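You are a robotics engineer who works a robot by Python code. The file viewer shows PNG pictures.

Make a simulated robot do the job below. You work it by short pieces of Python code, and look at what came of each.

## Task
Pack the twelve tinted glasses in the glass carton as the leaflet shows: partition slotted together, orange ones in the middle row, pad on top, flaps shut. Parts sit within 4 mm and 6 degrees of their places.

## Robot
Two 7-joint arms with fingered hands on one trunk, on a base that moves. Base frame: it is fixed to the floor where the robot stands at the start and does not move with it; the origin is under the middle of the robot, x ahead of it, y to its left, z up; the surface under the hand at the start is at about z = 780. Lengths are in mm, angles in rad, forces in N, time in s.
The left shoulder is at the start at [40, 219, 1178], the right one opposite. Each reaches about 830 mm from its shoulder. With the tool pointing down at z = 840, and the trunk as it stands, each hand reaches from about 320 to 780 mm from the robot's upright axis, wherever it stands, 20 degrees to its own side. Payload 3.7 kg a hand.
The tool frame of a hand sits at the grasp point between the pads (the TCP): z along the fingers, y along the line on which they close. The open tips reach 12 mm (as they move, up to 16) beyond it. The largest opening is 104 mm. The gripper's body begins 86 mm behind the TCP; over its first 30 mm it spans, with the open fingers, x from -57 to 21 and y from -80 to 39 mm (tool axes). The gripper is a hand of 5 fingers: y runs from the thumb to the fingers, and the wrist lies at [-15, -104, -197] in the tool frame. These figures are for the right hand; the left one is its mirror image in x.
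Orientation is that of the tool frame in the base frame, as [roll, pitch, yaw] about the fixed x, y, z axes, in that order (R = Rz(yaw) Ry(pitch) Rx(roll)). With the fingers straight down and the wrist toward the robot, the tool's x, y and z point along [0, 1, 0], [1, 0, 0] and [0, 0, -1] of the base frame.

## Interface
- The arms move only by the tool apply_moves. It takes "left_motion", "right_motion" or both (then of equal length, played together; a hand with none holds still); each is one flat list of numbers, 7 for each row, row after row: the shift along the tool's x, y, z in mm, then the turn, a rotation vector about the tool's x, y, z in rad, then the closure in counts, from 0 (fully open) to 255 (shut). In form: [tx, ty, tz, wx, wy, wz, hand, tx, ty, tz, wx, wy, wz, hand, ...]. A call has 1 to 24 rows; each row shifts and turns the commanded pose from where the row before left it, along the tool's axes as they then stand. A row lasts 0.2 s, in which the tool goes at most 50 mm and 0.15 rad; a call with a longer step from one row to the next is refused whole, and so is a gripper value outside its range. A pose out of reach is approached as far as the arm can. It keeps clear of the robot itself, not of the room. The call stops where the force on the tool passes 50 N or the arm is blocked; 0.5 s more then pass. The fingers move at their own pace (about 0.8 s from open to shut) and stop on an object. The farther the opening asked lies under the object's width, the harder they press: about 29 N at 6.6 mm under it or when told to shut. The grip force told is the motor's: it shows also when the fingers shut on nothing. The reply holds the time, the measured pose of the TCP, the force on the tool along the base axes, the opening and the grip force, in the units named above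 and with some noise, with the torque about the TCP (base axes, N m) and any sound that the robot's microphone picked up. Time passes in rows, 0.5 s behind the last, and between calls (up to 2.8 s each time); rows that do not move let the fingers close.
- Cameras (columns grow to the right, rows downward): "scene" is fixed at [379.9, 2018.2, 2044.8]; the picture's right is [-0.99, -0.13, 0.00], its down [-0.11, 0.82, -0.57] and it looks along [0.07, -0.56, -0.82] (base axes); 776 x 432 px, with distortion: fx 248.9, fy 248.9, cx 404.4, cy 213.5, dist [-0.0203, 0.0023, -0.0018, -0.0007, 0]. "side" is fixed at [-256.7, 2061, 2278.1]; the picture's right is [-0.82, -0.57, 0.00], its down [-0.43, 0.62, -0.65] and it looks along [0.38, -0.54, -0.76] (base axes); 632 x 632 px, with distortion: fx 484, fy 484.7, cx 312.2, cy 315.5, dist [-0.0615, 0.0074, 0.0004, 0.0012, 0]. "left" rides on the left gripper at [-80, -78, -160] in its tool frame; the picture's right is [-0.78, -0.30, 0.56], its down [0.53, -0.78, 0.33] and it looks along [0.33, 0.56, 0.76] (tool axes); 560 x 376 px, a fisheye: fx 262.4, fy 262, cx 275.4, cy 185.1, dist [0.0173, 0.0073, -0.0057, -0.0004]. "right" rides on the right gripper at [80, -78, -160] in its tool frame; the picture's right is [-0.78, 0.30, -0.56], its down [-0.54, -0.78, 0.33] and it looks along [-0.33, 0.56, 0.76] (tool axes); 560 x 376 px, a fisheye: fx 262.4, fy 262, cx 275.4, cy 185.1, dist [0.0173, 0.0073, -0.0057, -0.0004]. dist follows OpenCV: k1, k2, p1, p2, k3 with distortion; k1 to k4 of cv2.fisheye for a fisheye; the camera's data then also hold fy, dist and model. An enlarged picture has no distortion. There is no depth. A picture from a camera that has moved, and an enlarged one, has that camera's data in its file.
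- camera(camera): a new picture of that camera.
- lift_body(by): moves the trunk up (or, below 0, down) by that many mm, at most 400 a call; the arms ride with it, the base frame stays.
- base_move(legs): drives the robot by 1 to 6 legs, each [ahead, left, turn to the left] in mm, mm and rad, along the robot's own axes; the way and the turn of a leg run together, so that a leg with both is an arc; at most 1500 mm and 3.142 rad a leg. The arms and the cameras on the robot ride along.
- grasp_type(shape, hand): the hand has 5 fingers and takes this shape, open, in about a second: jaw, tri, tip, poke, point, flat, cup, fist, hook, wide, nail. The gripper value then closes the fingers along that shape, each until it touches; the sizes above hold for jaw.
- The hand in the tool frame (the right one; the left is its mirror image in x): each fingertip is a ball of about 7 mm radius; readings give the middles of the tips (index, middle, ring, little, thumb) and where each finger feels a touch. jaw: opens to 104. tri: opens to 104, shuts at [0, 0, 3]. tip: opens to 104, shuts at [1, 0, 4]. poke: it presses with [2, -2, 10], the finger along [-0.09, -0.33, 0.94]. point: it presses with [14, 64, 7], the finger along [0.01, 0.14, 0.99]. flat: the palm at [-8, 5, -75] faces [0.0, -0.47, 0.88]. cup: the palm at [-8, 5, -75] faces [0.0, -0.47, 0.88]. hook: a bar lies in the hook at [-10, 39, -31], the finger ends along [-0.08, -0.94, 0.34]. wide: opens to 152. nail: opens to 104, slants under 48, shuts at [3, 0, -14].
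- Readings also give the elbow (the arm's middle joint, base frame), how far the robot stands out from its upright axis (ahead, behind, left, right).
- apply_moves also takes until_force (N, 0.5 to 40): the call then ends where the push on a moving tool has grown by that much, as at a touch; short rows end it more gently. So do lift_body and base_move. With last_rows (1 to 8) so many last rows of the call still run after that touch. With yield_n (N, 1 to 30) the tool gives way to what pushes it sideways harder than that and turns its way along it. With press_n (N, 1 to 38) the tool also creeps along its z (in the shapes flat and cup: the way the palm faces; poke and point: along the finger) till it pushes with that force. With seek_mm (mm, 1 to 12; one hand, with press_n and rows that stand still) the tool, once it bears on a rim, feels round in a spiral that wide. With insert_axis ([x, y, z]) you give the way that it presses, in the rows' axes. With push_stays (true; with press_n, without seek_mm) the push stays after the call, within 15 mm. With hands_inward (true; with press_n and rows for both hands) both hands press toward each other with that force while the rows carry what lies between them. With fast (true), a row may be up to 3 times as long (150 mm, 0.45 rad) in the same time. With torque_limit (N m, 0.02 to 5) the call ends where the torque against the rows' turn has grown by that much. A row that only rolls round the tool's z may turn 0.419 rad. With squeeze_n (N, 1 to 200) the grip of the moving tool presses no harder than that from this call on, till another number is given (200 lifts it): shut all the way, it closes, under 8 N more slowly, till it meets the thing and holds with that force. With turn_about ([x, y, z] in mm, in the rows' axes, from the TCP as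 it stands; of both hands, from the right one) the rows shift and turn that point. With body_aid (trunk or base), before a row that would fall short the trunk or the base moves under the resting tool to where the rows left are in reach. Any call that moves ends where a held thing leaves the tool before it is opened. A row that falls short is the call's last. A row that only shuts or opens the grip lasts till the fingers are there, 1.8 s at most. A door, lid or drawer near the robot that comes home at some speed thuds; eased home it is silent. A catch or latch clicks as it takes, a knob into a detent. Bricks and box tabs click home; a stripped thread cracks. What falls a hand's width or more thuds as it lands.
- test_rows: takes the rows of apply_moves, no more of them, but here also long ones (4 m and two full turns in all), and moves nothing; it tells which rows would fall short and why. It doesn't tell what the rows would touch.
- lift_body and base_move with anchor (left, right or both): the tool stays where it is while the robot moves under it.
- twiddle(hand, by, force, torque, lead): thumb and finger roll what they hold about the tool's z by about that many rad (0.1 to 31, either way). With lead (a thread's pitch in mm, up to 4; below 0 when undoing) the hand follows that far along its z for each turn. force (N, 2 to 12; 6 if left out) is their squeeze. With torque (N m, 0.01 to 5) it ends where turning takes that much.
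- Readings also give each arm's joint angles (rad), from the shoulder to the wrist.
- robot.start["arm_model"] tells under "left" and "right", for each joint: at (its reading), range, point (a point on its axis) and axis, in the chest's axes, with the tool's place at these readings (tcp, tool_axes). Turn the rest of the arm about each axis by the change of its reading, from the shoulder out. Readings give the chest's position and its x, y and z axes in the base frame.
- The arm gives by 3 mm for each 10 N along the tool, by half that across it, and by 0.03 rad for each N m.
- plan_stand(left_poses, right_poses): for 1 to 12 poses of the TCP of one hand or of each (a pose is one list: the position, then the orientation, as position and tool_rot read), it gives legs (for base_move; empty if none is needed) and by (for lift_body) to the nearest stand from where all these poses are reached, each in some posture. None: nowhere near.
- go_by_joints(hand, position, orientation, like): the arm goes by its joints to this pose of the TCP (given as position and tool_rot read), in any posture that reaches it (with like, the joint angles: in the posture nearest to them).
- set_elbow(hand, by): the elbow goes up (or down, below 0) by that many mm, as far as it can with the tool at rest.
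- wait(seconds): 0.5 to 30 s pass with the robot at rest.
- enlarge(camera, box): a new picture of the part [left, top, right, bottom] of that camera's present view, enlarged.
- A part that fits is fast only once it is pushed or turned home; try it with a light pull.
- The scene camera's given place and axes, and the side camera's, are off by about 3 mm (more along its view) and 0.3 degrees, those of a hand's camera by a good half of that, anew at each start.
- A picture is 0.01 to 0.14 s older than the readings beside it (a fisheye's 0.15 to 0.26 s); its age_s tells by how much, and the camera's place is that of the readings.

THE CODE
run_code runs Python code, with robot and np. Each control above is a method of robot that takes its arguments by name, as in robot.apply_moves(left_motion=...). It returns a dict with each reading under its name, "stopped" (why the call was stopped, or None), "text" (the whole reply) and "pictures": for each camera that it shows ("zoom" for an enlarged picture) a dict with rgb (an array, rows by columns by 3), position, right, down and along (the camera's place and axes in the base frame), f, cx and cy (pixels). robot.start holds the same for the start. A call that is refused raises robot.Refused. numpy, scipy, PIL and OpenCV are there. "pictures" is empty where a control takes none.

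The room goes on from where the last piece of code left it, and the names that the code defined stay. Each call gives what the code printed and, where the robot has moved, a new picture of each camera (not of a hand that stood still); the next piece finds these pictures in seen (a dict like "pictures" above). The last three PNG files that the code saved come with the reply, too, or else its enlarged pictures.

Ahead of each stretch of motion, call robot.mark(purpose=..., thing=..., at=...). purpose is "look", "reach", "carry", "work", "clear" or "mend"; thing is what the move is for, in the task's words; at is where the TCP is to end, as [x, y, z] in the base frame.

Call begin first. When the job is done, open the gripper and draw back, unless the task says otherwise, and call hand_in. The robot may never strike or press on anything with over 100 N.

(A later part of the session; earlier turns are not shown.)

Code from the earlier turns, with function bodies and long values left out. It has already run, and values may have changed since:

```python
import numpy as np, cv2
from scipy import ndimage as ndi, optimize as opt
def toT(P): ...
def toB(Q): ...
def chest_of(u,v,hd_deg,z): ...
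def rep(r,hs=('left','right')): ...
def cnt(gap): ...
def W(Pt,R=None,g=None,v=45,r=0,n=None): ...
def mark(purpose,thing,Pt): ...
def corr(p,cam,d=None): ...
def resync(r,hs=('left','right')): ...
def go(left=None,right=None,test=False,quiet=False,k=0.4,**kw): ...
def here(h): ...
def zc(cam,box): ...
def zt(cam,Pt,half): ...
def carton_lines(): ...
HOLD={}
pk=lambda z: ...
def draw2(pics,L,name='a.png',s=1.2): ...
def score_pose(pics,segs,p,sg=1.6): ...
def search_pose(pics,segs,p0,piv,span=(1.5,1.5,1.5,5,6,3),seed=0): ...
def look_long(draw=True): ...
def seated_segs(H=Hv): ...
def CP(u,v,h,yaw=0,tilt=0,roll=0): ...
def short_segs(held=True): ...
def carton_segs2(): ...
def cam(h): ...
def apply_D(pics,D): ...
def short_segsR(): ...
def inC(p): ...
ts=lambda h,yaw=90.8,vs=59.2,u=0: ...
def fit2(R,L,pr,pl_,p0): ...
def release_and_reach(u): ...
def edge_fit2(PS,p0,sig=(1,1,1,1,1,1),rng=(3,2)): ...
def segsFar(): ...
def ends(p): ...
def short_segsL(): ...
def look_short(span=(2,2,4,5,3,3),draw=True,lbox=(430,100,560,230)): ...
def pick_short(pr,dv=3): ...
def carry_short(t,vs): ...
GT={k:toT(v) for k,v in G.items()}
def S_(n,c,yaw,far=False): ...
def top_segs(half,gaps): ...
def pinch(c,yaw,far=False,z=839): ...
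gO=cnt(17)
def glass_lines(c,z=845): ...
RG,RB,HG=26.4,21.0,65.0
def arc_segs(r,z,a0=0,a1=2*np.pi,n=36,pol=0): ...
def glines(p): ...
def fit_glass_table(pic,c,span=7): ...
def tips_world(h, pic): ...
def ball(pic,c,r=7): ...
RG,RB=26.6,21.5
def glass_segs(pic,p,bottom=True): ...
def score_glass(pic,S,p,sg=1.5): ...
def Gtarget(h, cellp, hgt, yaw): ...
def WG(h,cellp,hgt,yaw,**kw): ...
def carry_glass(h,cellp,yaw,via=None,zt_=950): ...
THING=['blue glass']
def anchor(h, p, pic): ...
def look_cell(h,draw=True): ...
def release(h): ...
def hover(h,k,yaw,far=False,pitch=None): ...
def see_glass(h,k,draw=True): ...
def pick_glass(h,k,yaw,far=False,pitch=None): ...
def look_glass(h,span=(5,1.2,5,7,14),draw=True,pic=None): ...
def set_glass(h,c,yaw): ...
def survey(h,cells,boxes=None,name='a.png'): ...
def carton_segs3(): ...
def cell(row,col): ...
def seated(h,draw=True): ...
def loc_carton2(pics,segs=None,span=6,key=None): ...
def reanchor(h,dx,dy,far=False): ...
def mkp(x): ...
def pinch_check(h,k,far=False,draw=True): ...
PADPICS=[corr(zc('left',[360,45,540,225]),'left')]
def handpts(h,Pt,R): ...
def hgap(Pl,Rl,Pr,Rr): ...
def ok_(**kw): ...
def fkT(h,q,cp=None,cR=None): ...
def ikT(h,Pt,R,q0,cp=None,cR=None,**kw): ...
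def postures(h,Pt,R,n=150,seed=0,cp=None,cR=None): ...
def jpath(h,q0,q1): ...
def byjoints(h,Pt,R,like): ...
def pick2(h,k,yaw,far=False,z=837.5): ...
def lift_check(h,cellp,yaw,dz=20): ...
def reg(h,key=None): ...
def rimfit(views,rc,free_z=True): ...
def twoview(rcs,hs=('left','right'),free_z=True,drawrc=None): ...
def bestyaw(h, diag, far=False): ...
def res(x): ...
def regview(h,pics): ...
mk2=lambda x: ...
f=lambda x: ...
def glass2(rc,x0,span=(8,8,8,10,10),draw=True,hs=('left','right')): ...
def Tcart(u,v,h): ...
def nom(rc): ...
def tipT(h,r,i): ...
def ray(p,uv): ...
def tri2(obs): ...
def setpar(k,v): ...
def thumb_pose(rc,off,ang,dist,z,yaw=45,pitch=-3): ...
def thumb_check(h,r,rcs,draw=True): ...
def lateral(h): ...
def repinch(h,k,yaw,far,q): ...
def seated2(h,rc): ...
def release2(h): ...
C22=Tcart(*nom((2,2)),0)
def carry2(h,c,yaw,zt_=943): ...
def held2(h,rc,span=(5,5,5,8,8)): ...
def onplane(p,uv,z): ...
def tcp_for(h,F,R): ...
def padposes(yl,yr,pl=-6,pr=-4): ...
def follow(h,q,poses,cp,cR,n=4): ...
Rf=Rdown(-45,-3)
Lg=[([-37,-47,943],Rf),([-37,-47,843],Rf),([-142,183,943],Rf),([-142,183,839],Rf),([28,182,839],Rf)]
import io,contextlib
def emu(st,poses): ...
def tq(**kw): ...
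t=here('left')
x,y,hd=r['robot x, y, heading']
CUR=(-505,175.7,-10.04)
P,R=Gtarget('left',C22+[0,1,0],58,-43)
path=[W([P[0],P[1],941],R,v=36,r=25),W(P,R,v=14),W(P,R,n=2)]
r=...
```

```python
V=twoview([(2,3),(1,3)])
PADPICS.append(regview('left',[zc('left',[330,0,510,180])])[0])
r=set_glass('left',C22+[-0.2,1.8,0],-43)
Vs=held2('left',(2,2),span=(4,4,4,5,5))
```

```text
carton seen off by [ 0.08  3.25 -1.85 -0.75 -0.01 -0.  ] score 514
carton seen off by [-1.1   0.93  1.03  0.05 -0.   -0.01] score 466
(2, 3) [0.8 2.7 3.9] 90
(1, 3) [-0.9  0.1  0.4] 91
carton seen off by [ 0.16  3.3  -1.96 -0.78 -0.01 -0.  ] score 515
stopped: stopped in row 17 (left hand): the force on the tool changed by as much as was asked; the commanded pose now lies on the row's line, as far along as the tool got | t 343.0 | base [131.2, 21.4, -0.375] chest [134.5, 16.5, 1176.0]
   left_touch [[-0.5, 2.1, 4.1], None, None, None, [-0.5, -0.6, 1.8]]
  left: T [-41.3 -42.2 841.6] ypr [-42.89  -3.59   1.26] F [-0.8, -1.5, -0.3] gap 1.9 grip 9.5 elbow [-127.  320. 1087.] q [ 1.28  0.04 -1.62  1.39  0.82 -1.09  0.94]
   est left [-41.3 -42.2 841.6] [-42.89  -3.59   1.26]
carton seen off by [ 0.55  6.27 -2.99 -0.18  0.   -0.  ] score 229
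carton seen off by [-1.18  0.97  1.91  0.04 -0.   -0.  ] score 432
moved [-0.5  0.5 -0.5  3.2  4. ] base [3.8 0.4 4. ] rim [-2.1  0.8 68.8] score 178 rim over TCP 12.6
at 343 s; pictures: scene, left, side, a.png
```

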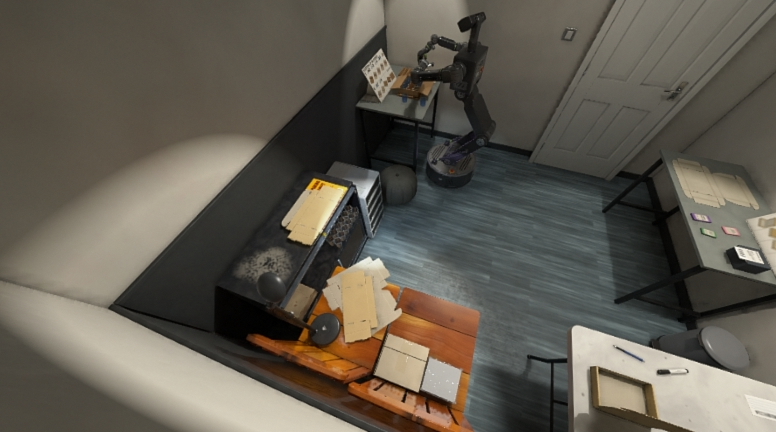

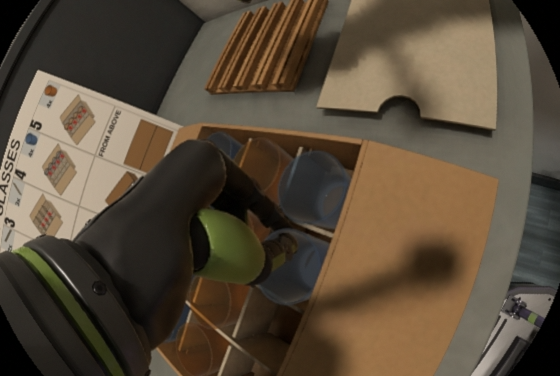

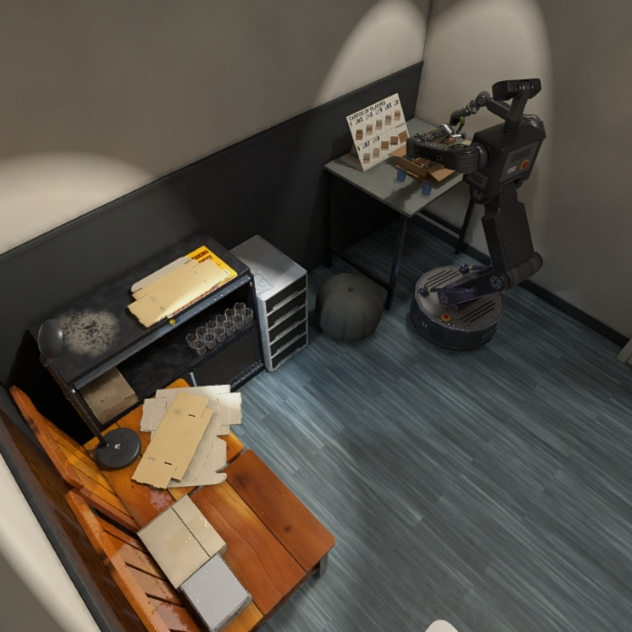

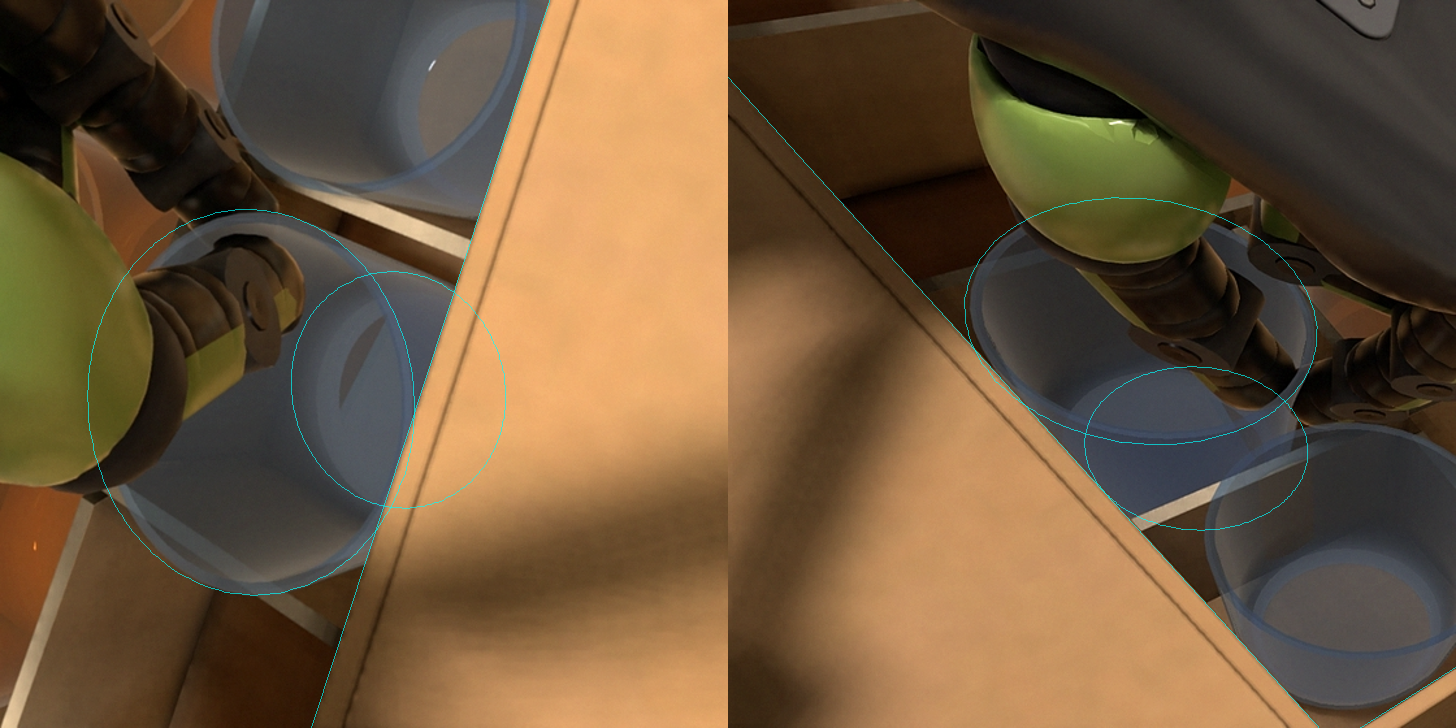

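```python
t=here('left'); mark('clear',THING[0],t+[0,0,8])
r=go(left=[W(t+[0,-0.5,0.5],g=cnt(9),n=2),W(t+[0.3,-0.5,6],n=1),W(t+[0.5,-0.5,8],g=gO,n=2),W(t+[0.5,-0.5,8],n=2)])
def monoR(rcs,h='right',draw=True):
    V=regview(h,[corr(zt(h,Tcart(*nom(rc),62),34),h) for rc in rcs]); out={}; Ls=[]
    for rc,z in zip(rcs,V):
        c=Tcart(*nom(rc),-0.8); p0=np.array([*c,0,0,0.]); S=arc_segs(RG,HG-.3)+arc_segs(RG-1.8,HG-.3)
        s=opt.differential_evolution(lambda x:-score_glass(z,S,p0+np.array([*x,0,0,0,0]),1.3),[(-7,7)]*2,popsize=20,maxiter=30,seed=0,polish=False)
        out[rc]=s.x; print(rc,s.x.round(1),round(-s.fun),end='; '); Ls+=glines(p0+np.array([*s.x,0,0,0,0]))[:1]
    print()
    if draw: draw2(V[:2],Ls+carton_lines()[:1],'a.png',s=1.2)
    return out
o=monoR([(2,3),(2,2),(1,3)]); print(r['left_fingertips'][0], (tipT('left',r,0)-Tcart(0,0,0)).round(1))
```

```text
stopped: None | t 345.1 | base [131.2, 21.4, -0.375] chest [134.4, 16.6, 1176.0]
   left_mean force [0.15, 0.24, -0.16]
   right_mean force [0.02, -0.25, 0.04]
  left: T [-40.3 -44.  849.3] ypr [-42.95  -3.59   1.21] F [0.4, -0.2, 0.3] gap 18.2 grip 0.0 elbow [-125.  321. 1086.] q [ 1.29  0.03 -1.61  1.39  0.83 -1.1   0.94]
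   est left [-40.6 -43.2 849.5] [-42.91  -3.59   1.24]
carton seen off by [-1.16  0.75  1.62  0.01 -0.   -0.  ] score 433
(2, 3) [2.1 4.3] 62; (2, 2) [-0.8  3.5] 58; (1, 3) [-0.4  0.6] 57; 
[-0.4, 15.9, 3.5] [-33.6 -53.8  61. ]
at 345 s; pictures: scene, left, side, a.png
```

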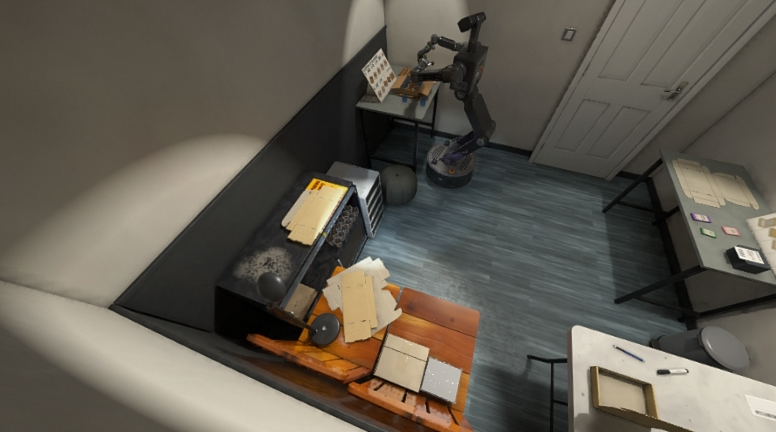

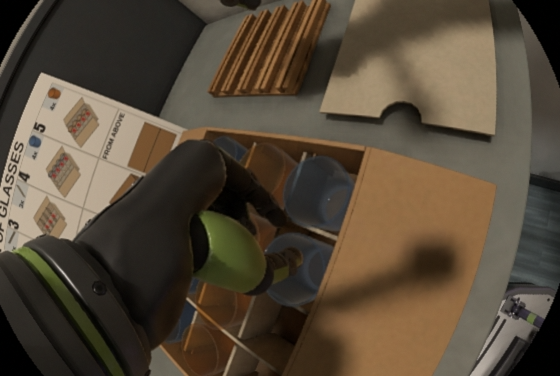

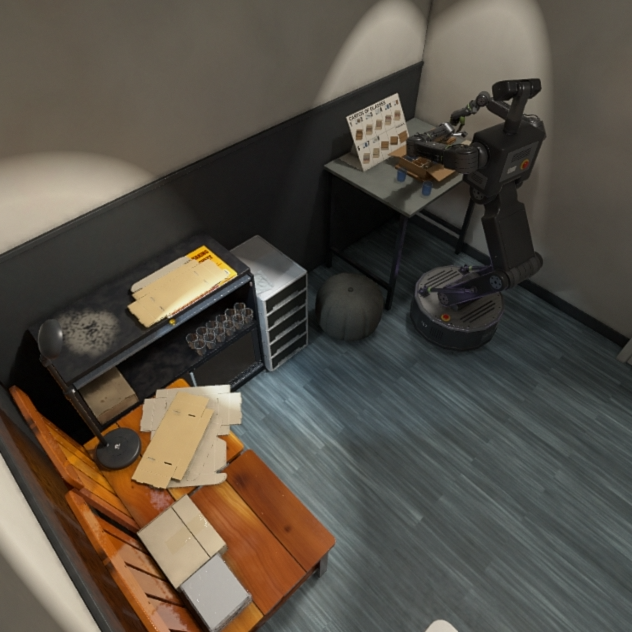

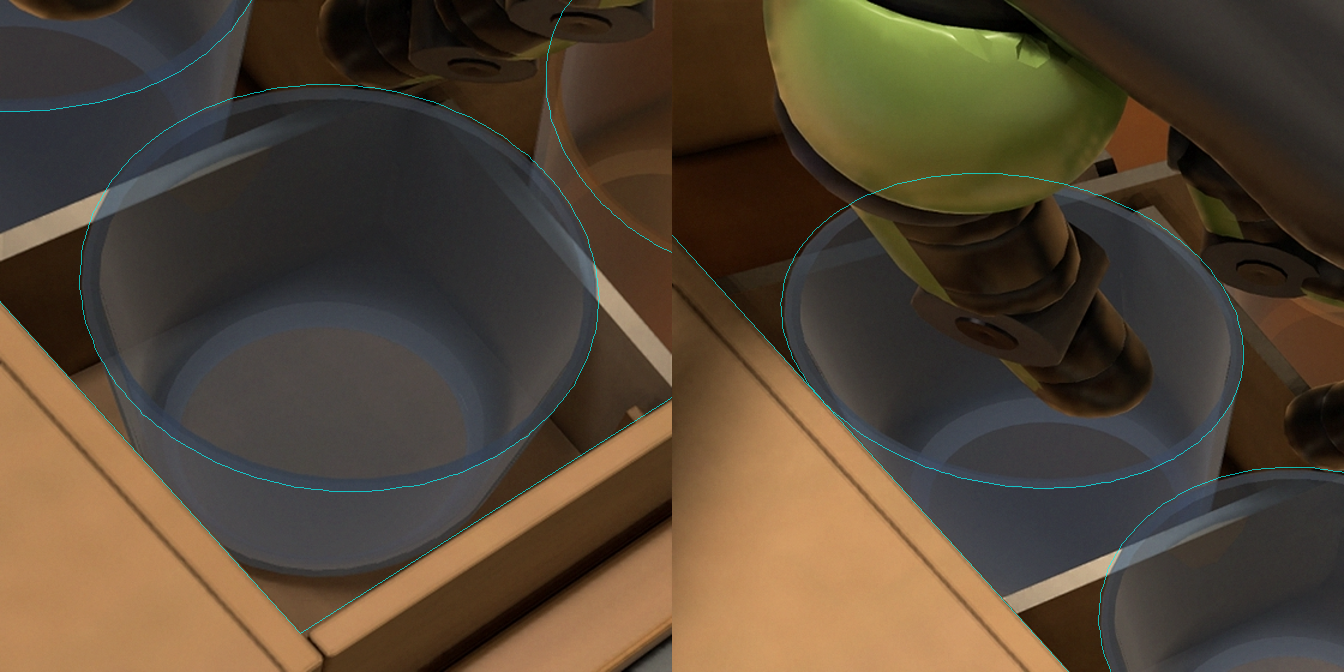

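```python
t=here('left'); mark('mend',THING[0],t+[-3.6,-8.2,0])
r=go(left=[W(t+[-1.8,-3.5,0],v=3),W(t+[-3.6,-8.2,0],v=2.2),W(t+[-3.6,-8.2,0],n=2)],until_force=2.5)
o=monoR([(2,3),(2,2),(1,3)])
```

```text
stopped: None | t 346.7 | base [131.2, 21.4, -0.375] chest [134.4, 16.6, 1176.0]
   left_mean force [0.55, 0.56, 0.01]
   right_mean force [0.22, -0.15, 0.4]
  left: T [-42.7 -50.8 850.8] ypr [-43.13  -3.53   1.09] F [0.8, 0.0, 0.9] gap 18.2 grip 0.1 elbow [-130.  314. 1085.] q [ 1.29  0.01 -1.61  1.37  0.82 -1.11  0.94]
   est left [-43.6 -51.2 850. ] [-43.    -3.56   1.18]
carton seen off by [-1.25  0.84  1.61  0.02 -0.   -0.  ] score 388
(2, 3) [0.2 0.9] 58; (2, 2) [-0.4  2.6] 49; (1, 3) [-0.4  0.6] 54;
at 347 s; pictures: scene, left, side, a.png
```

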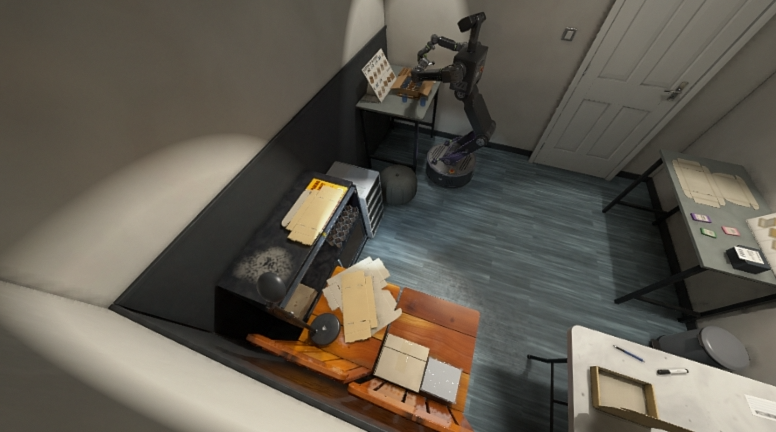

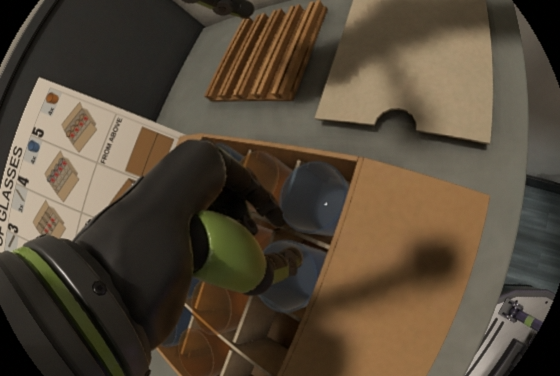

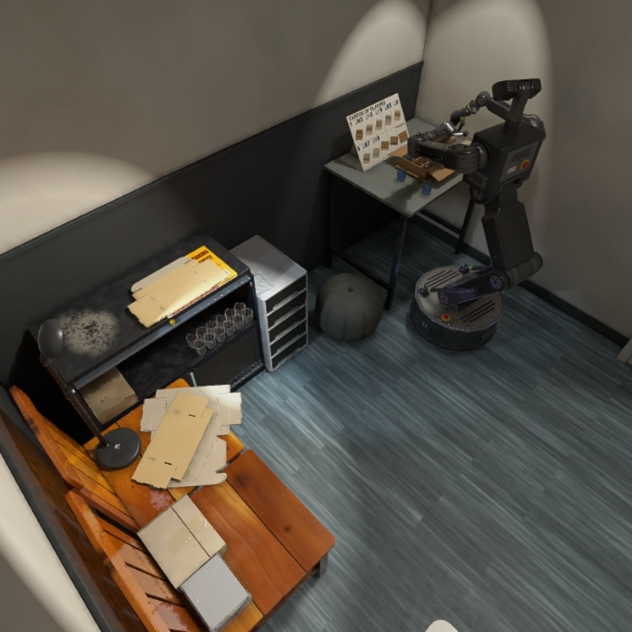

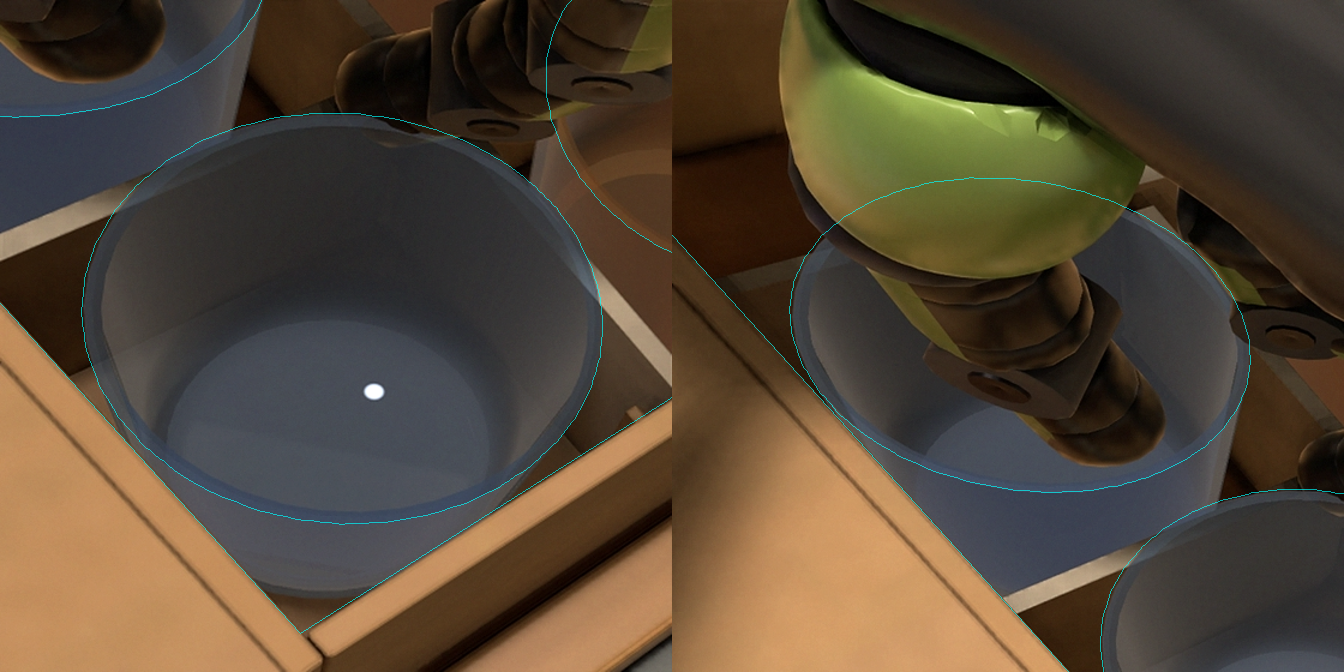

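```python
t=here('left'); GT['b1'][:2]=[-160,201]
path=[W(t+[1,2,7],v=7,r=1),W(t+[2,4,30],v=16,r=5),W(t+[-5,20,55],v=25,r=20)]+hover('left','b1',-50,True)
tp=pinch(GT['b1'],-50,True,839)
if ok_(left=path+[W(tp),W(tp+[0,0,104])]):
    mark('reach',THING[0],tp); r=go(left=path)
    o=monoR([(2,3),(2,2),(1,3),(1,2),(1,1),(1,0),(0,0),(0,1),(0,2),(0,3)])
    print(see_glass('left','b1'))
```

```text
18 rows; every row is in reach
left fingertips at the last pose, as now bent (base frame): [[493.0, -58.0, 939.0], [493.0, -39.0, 991.0], [506.0, -28.0, 999.0], [515.0, -21.0, 1005.0], [477.0, -29.0, 942.0]]
stopped: None | t 349.9 | base [131.2, 21.4, -0.375] chest [134.0, 18.1, 1177.3]
   left_mean force [0.04, -0.11, -0.11]
   right_mean force [-0.1, -0.01, 0.05]
  left: T [-144.5  182.6  866.6] ypr [-49.73  -3.36   0.06] F [0.3, -1.6, 0.4] gap 18.2 grip 0.0 elbow [-170.  555. 1099.] q [ 1.23  0.8  -1.65  2.33  0.69 -1.14  0.98]
   est left [-144.2  182.2  866.2] [-4.989e+01 -3.140e+00  2.000e-02]
carton seen off by [-0.63  0.7   0.59 -0.03 -0.   -0.02] score 856
(2, 3) [0.6 1.6] 59; (2, 2) [-0.5  3.1] 62; (1, 3) [-0.2  0.8] 60; (1, 2) [-0.8  3.1] 60; (1, 1) [-1.7  1.1] 65; (1, 0) [-2.3 -2.2] 67; (0, 0) [-3.1  0.7] 67; (0, 1) [-0.6 -0.6] 65; (0, 2) [ 1.1 -0.4] 63; (0, 3) [-1.2  0.2] 61; 
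n per pic [241] inl 127
b1 seen [-160.3  202.1  780.2] was [-160.  201.] use [-160.6  202.9]
True
at 350 s; pictures: scene, left, side, a.png, b.png
```

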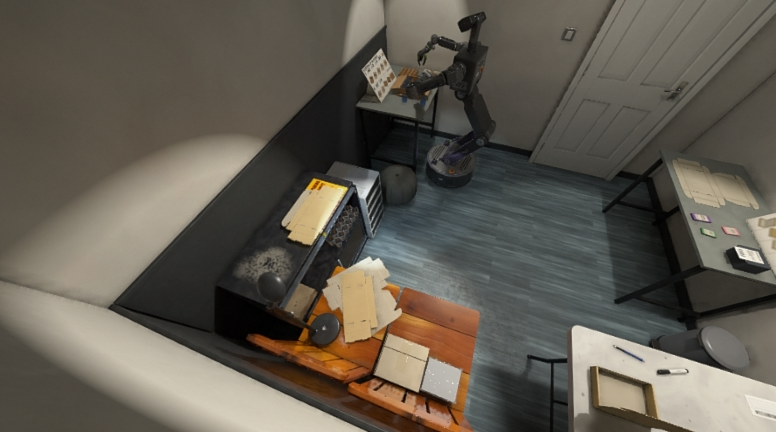

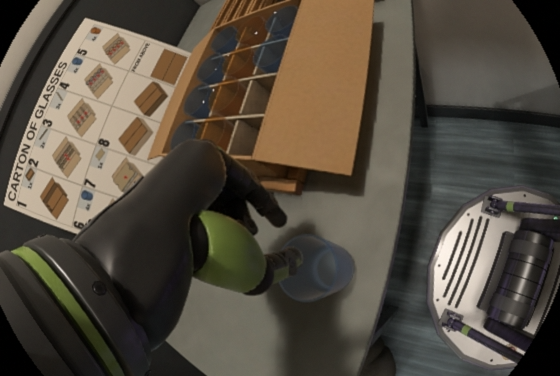

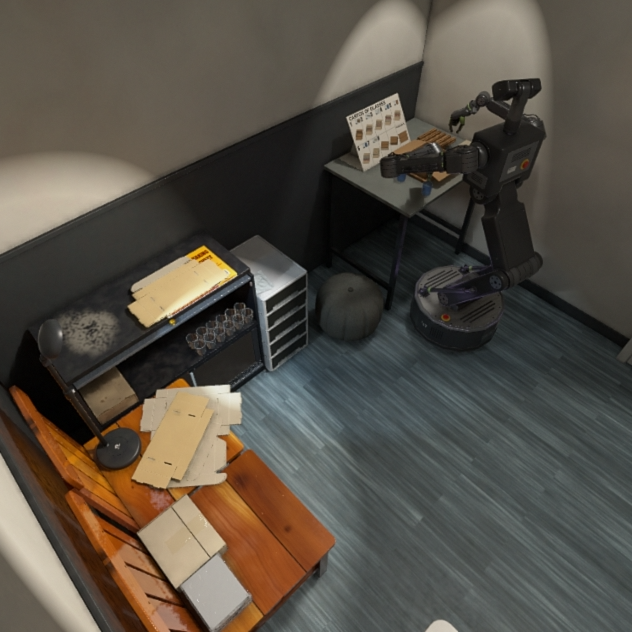

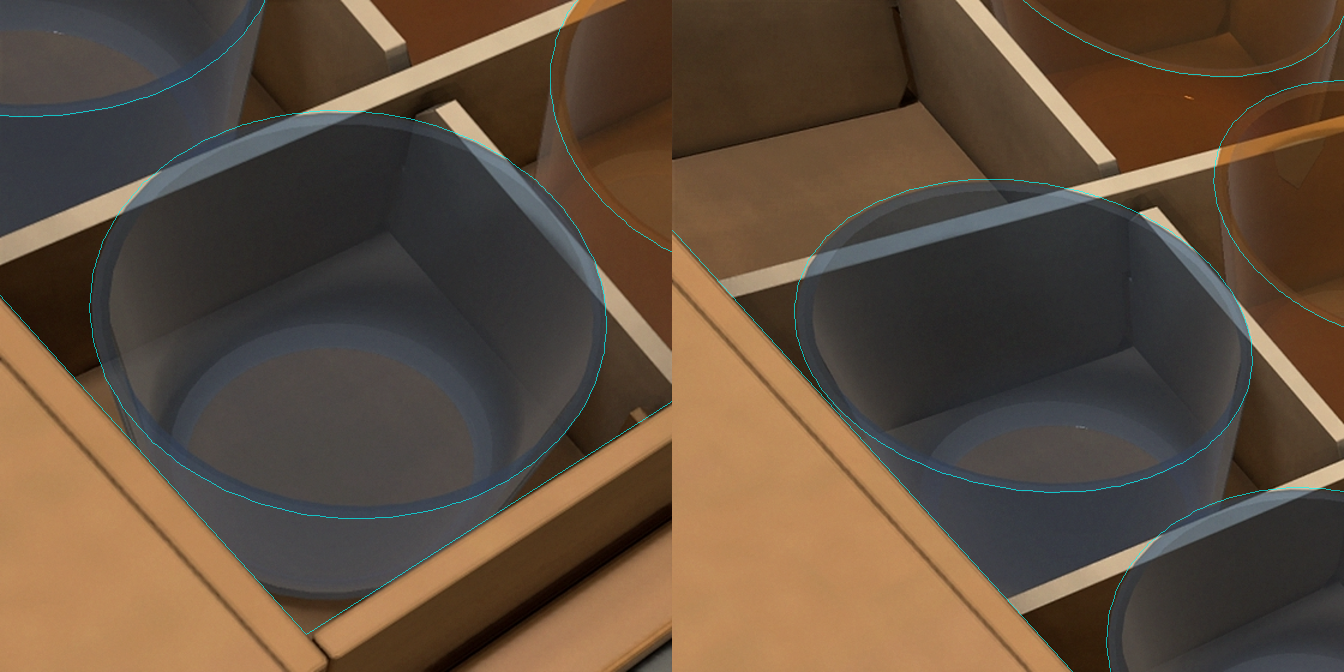

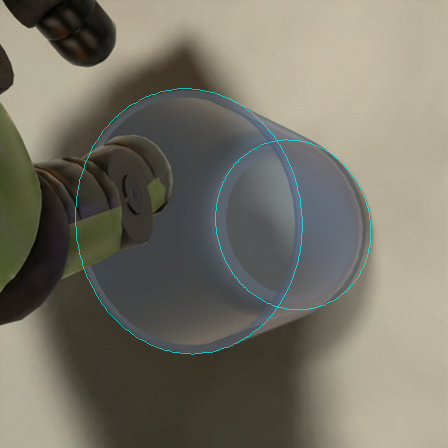

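```python
ok=pick2('left','b1',-50,far=True,z=839); print(ok); q=lateral('left')
```

```text
touch [[-0.8, 1.3, 4.6], None, None, None, [-1.2, -1.5, 3.5]] gap 0.0 grip 10.3 tips [-1.1, 5.8, 3.1] [-0.2, -6.0, 1.5]
at pinch [0.2 0.1] 102
True
pinch point in glass [ 1.7 24.9 56.9]
at 354 s; pictures: scene, left, side, a.png
```

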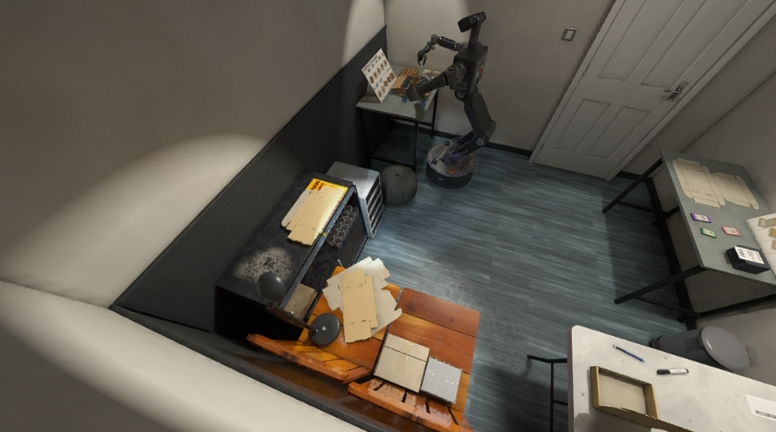

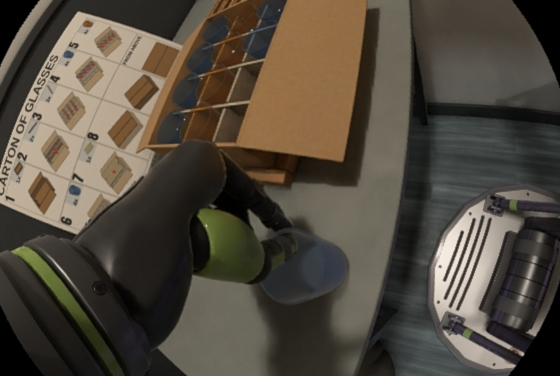

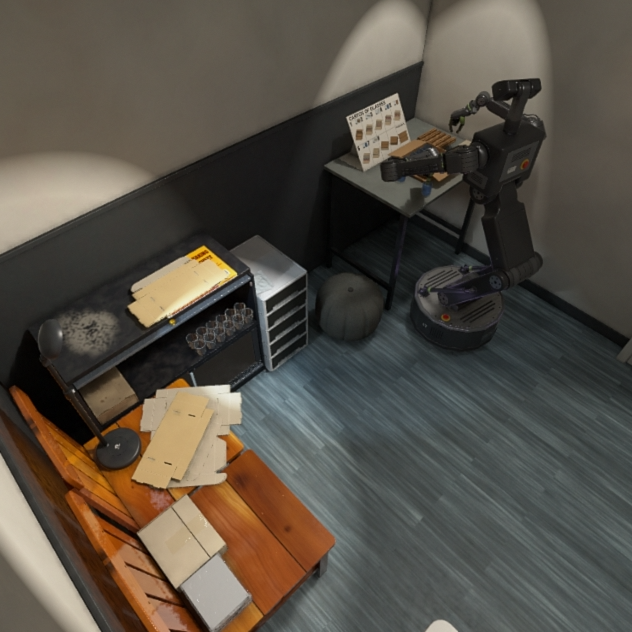

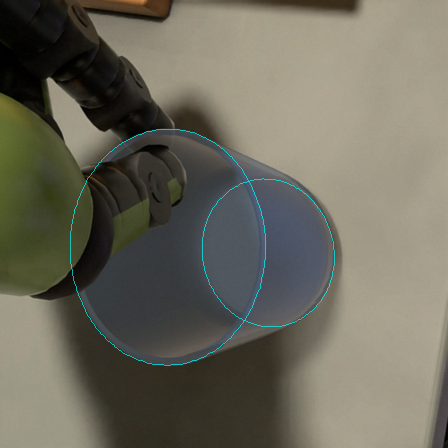

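```python
SAG=1.0; reanchor('left',0,0,True)
C21=Tcart(*nom((2,1)),0); mark('carry',THING[0],Gtarget('left',C21,0,-44)[0])
r=carry2('left',C21+[-1.5,2,0],-44)
if r: Vs=held2('left',(2,1))
```

```text
hand gap 115
18 rows; every row is in reach
left fingertips at the last pose, as now bent (base frame): [[557.0, -236.0, 837.0], [564.0, -226.0, 899.0], [575.0, -214.0, 906.0], [584.0, -208.0, 911.0], [552.0, -225.0, 840.0]]
stopped: None | t 357.1 | base [131.2, 21.4, -0.375] chest [133.5, 17.6, 1174.3]
   left_mean force [0.6, 0.17, -0.39]
   left_touch [[-0.9, 0.8, 4.0], None, None, None, [-0.5, -2.1, 3.3]]
   right_mean force [-0.11, 0.18, -0.16]
  left: T [-38.9  13.7 902.3] ypr [-44.11  -4.16   0.06] F [0.8, 0.5, -0.4] gap 0.0 grip 9.2 elbow [-112.  383. 1119.] q [ 1.4   0.23 -1.57  1.63  0.95 -1.16  0.91]
   est left [-38.6  13.4 901.8] [-4.404e+01 -4.000e+00  1.000e-02]
carton seen off by [-2.48  1.47  2.28 -0.2  -0.   -0.01] score 509
carton seen off by [-1.01  0.88 -1.04 -0.17 -0.   -0.01] score 679
moved [ 3.7 -0.9  2.6 -0.2  0.7] base [-2.1 -3.  59.5] rim [ -2.5  -2.6 124.5] score 234 rim over TCP 6.9
at 357 s; pictures: scene, left, side, a.png
```

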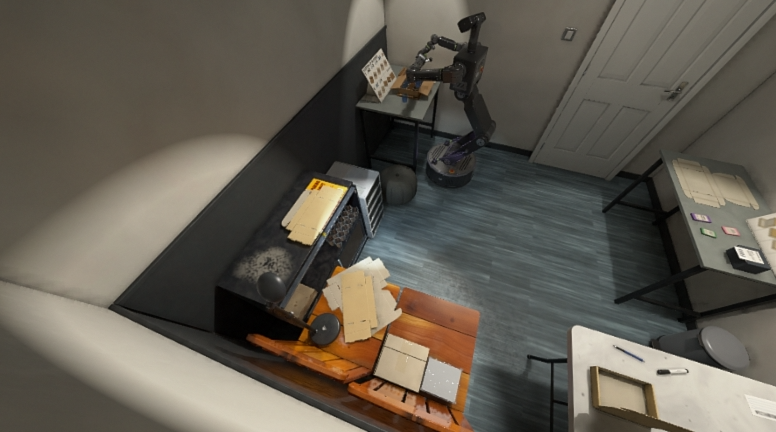

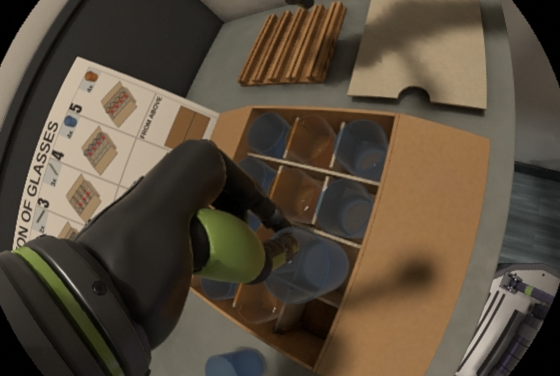

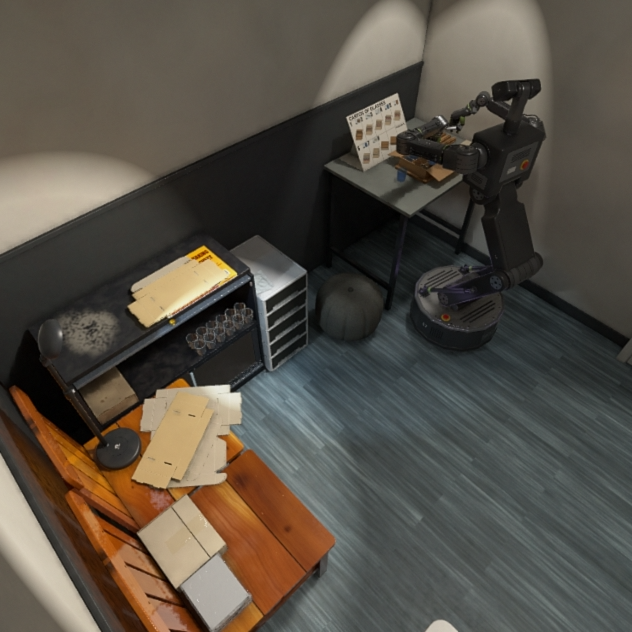

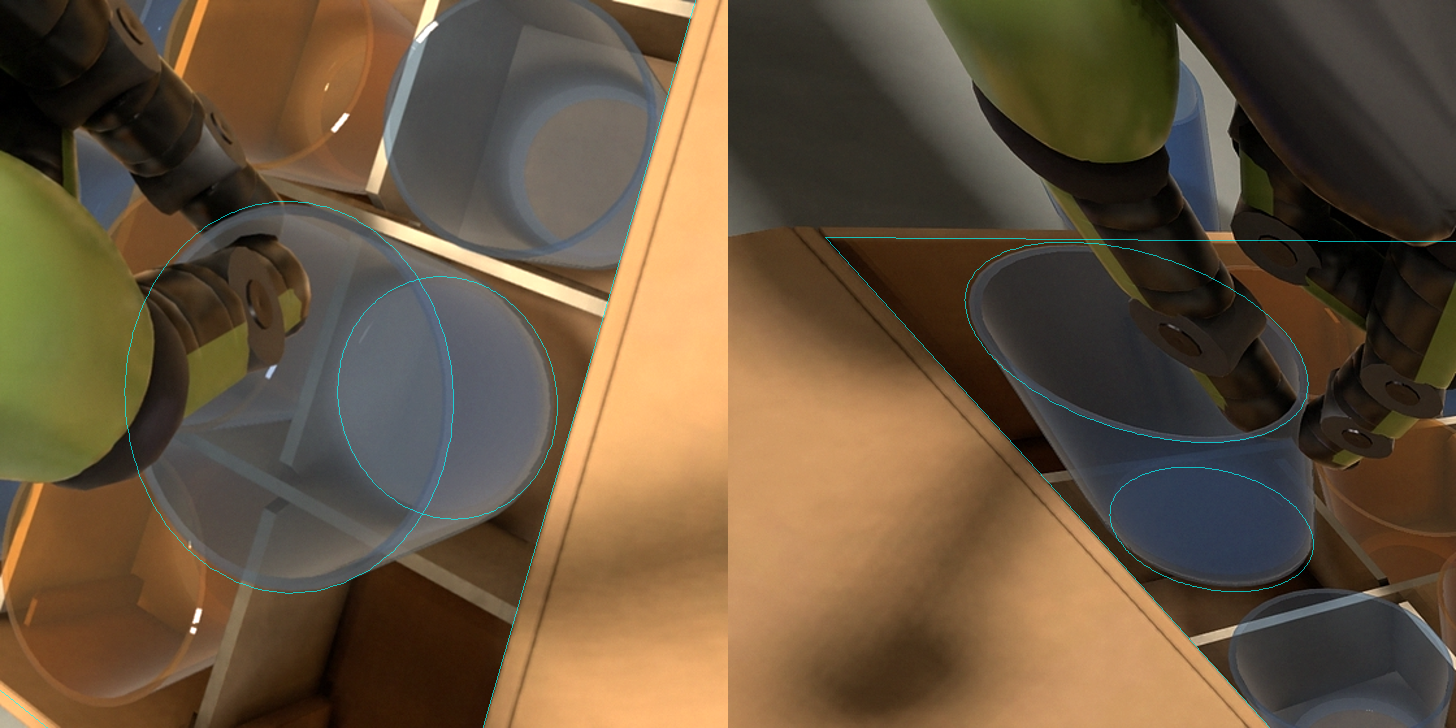

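```python
yw=bestyaw('left',-45,True); print(yw); yw=float(np.clip(yw,-50,-40))
r=set_glass('left',C21+[0.3,0.4,0],yw)
o=monoR([(2,1),(2,2)])
```

```text
-50.03774683073046
stopped: stopped in row 17 (left hand): the force on the tool changed by as much as was asked; the commanded pose now lies on the row's line, as far along as the tool got | t 361.0 | base [131.2, 21.4, -0.375] chest [133.4, 17.7, 1174.3]
   left_touch [[-0.8, 1.0, 3.4], None, None, None, [-1.4, -1.8, 3.6]]
  left: T [-38.7  14.9 842.9] ypr [-50.01  -4.33   0.11] F [-0.2, 0.7, 1.8] gap 0.1 grip 10.1 elbow [-120.  381. 1088.] q [ 1.29  0.23 -1.62  1.56  0.9  -1.02  0.78]
   est left [-38.7  14.9 842.9] [-50.01  -4.33   0.11]
carton seen off by [-0.52  0.88 -1.07 -0.23 -0.01 -0.01] score 637
(2, 1) [-0.6  0.1] 62; (2, 2) [-0.5  1.2] 63;
at 361 s; pictures: scene, left, side, a.png
```

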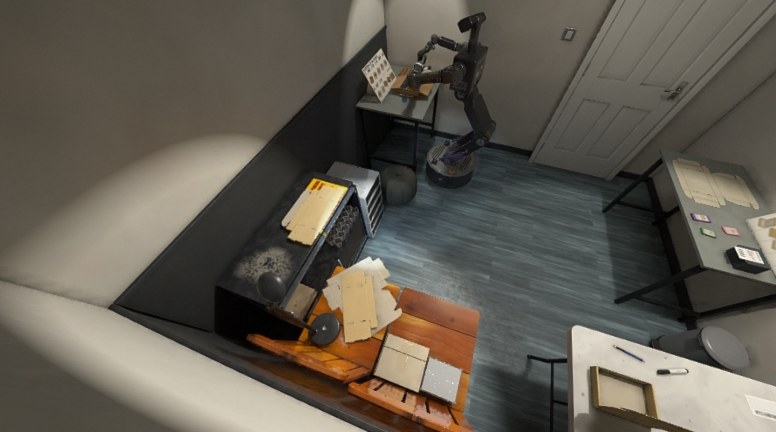

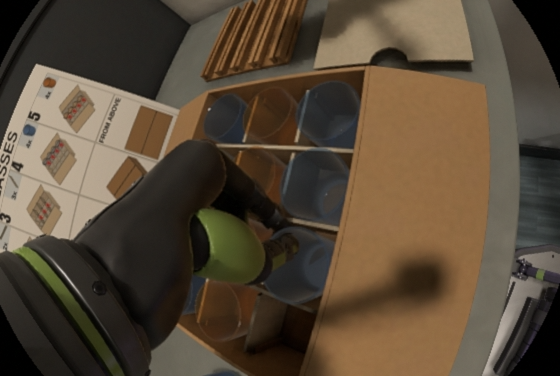

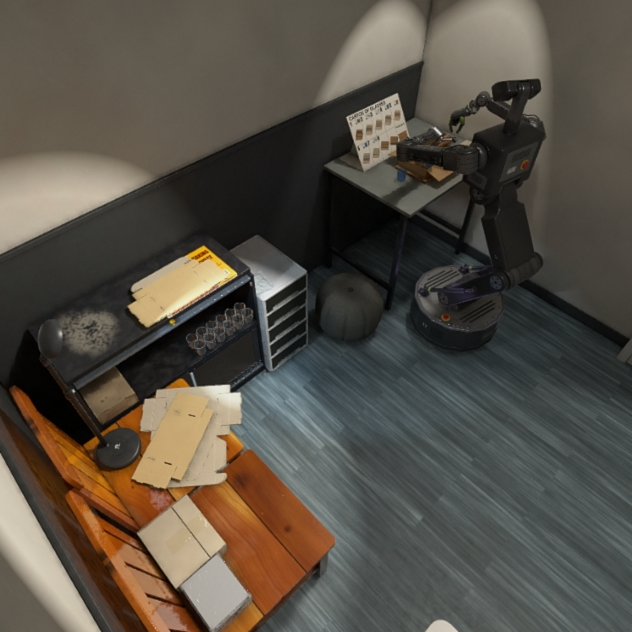

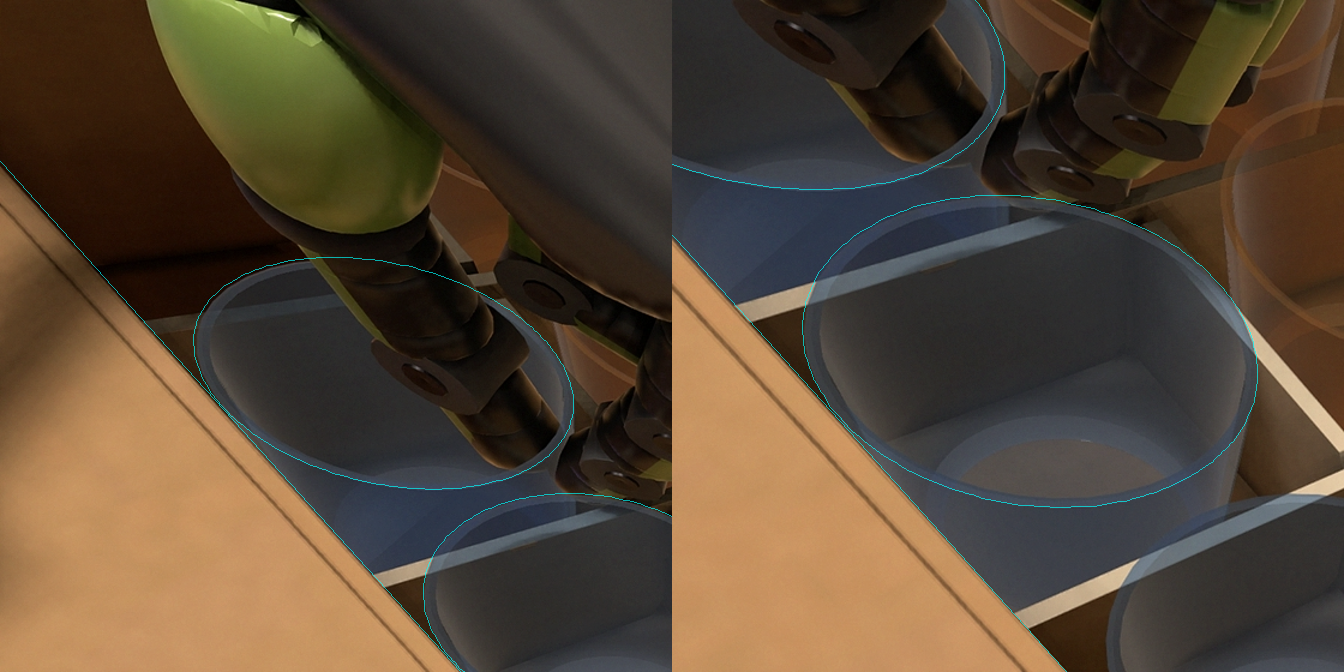

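```python
w=release2('left'); path=[w[3]]+hover('left','b4',-45,True)
if ok_(left=w[:3]+path):
    r=go(left=w[:3],quiet=True); print(r['stopped'])
    mark('reach',THING[0],pinch(GT['b4'],-45,True)); r=go(left=path)
    ALL=[(i,j) for i in range(3) for j in range(4)]
    o=monoR([(2,1),(2,2)]+[rc for rc in ALL if rc not in[(2,0),(2,1),(2,2)]])
    print(see_glass('left','b4'))
```

```text
15 rows; every row is in reach
left fingertips at the last pose, as now bent (base frame): [[657.0, -84.0, 860.0], [664.0, -74.0, 923.0], [677.0, -64.0, 929.0], [686.0, -56.0, 934.0], [651.0, -73.0, 862.0]]
None
stopped: None | t 365.3 | base [131.2, 21.4, -0.375] chest [135.0, 17.9, 1169.7]
   left_mean force [0.24, 0.26, -0.12]
   right_mean force [-0.09, 0.29, -0.19]
  left: T [ 29.3 181.2 864.3] ypr [-45.1   -3.36  -0.23] F [0.7, 0.3, 0.3] gap 17.3 grip 0.0 elbow [-147.  524. 1106.] q [ 1.31  0.7  -1.55  1.72  1.06 -0.93  0.54]
   est left [ 28.6 182.  865.3] [-45.04  -3.14  -0.09]
carton seen off by [-0.52  0.73 -0.04 -0.06 -0.01 -0.02] score 894
(2, 1) [-0.4  1.1] 64; (2, 2) [-0.2  1. ] 61; (0, 0) [-3.1  1.1] 67; (0, 1) [-0.6 -0.1] 66; (0, 2) [1.  0.1] 64; (0, 3) [-1.2  0.7] 62; (1, 0) [-2.3 -1.7] 66; (1, 1) [-1.7  1.6] 66; (1, 2) [-0.7  1.6] 62; (1, 3) [-0.3  1.4] 61; (2, 3) [0.6 2.2] 59; 
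n per pic [207] inl 110
b4 seen [ 10.3 199.9 780.4] was [ 10.4 200.1] use [ 10.  200.7]
True
at 365 s; pictures: scene, left, side, a.png, b.png
```

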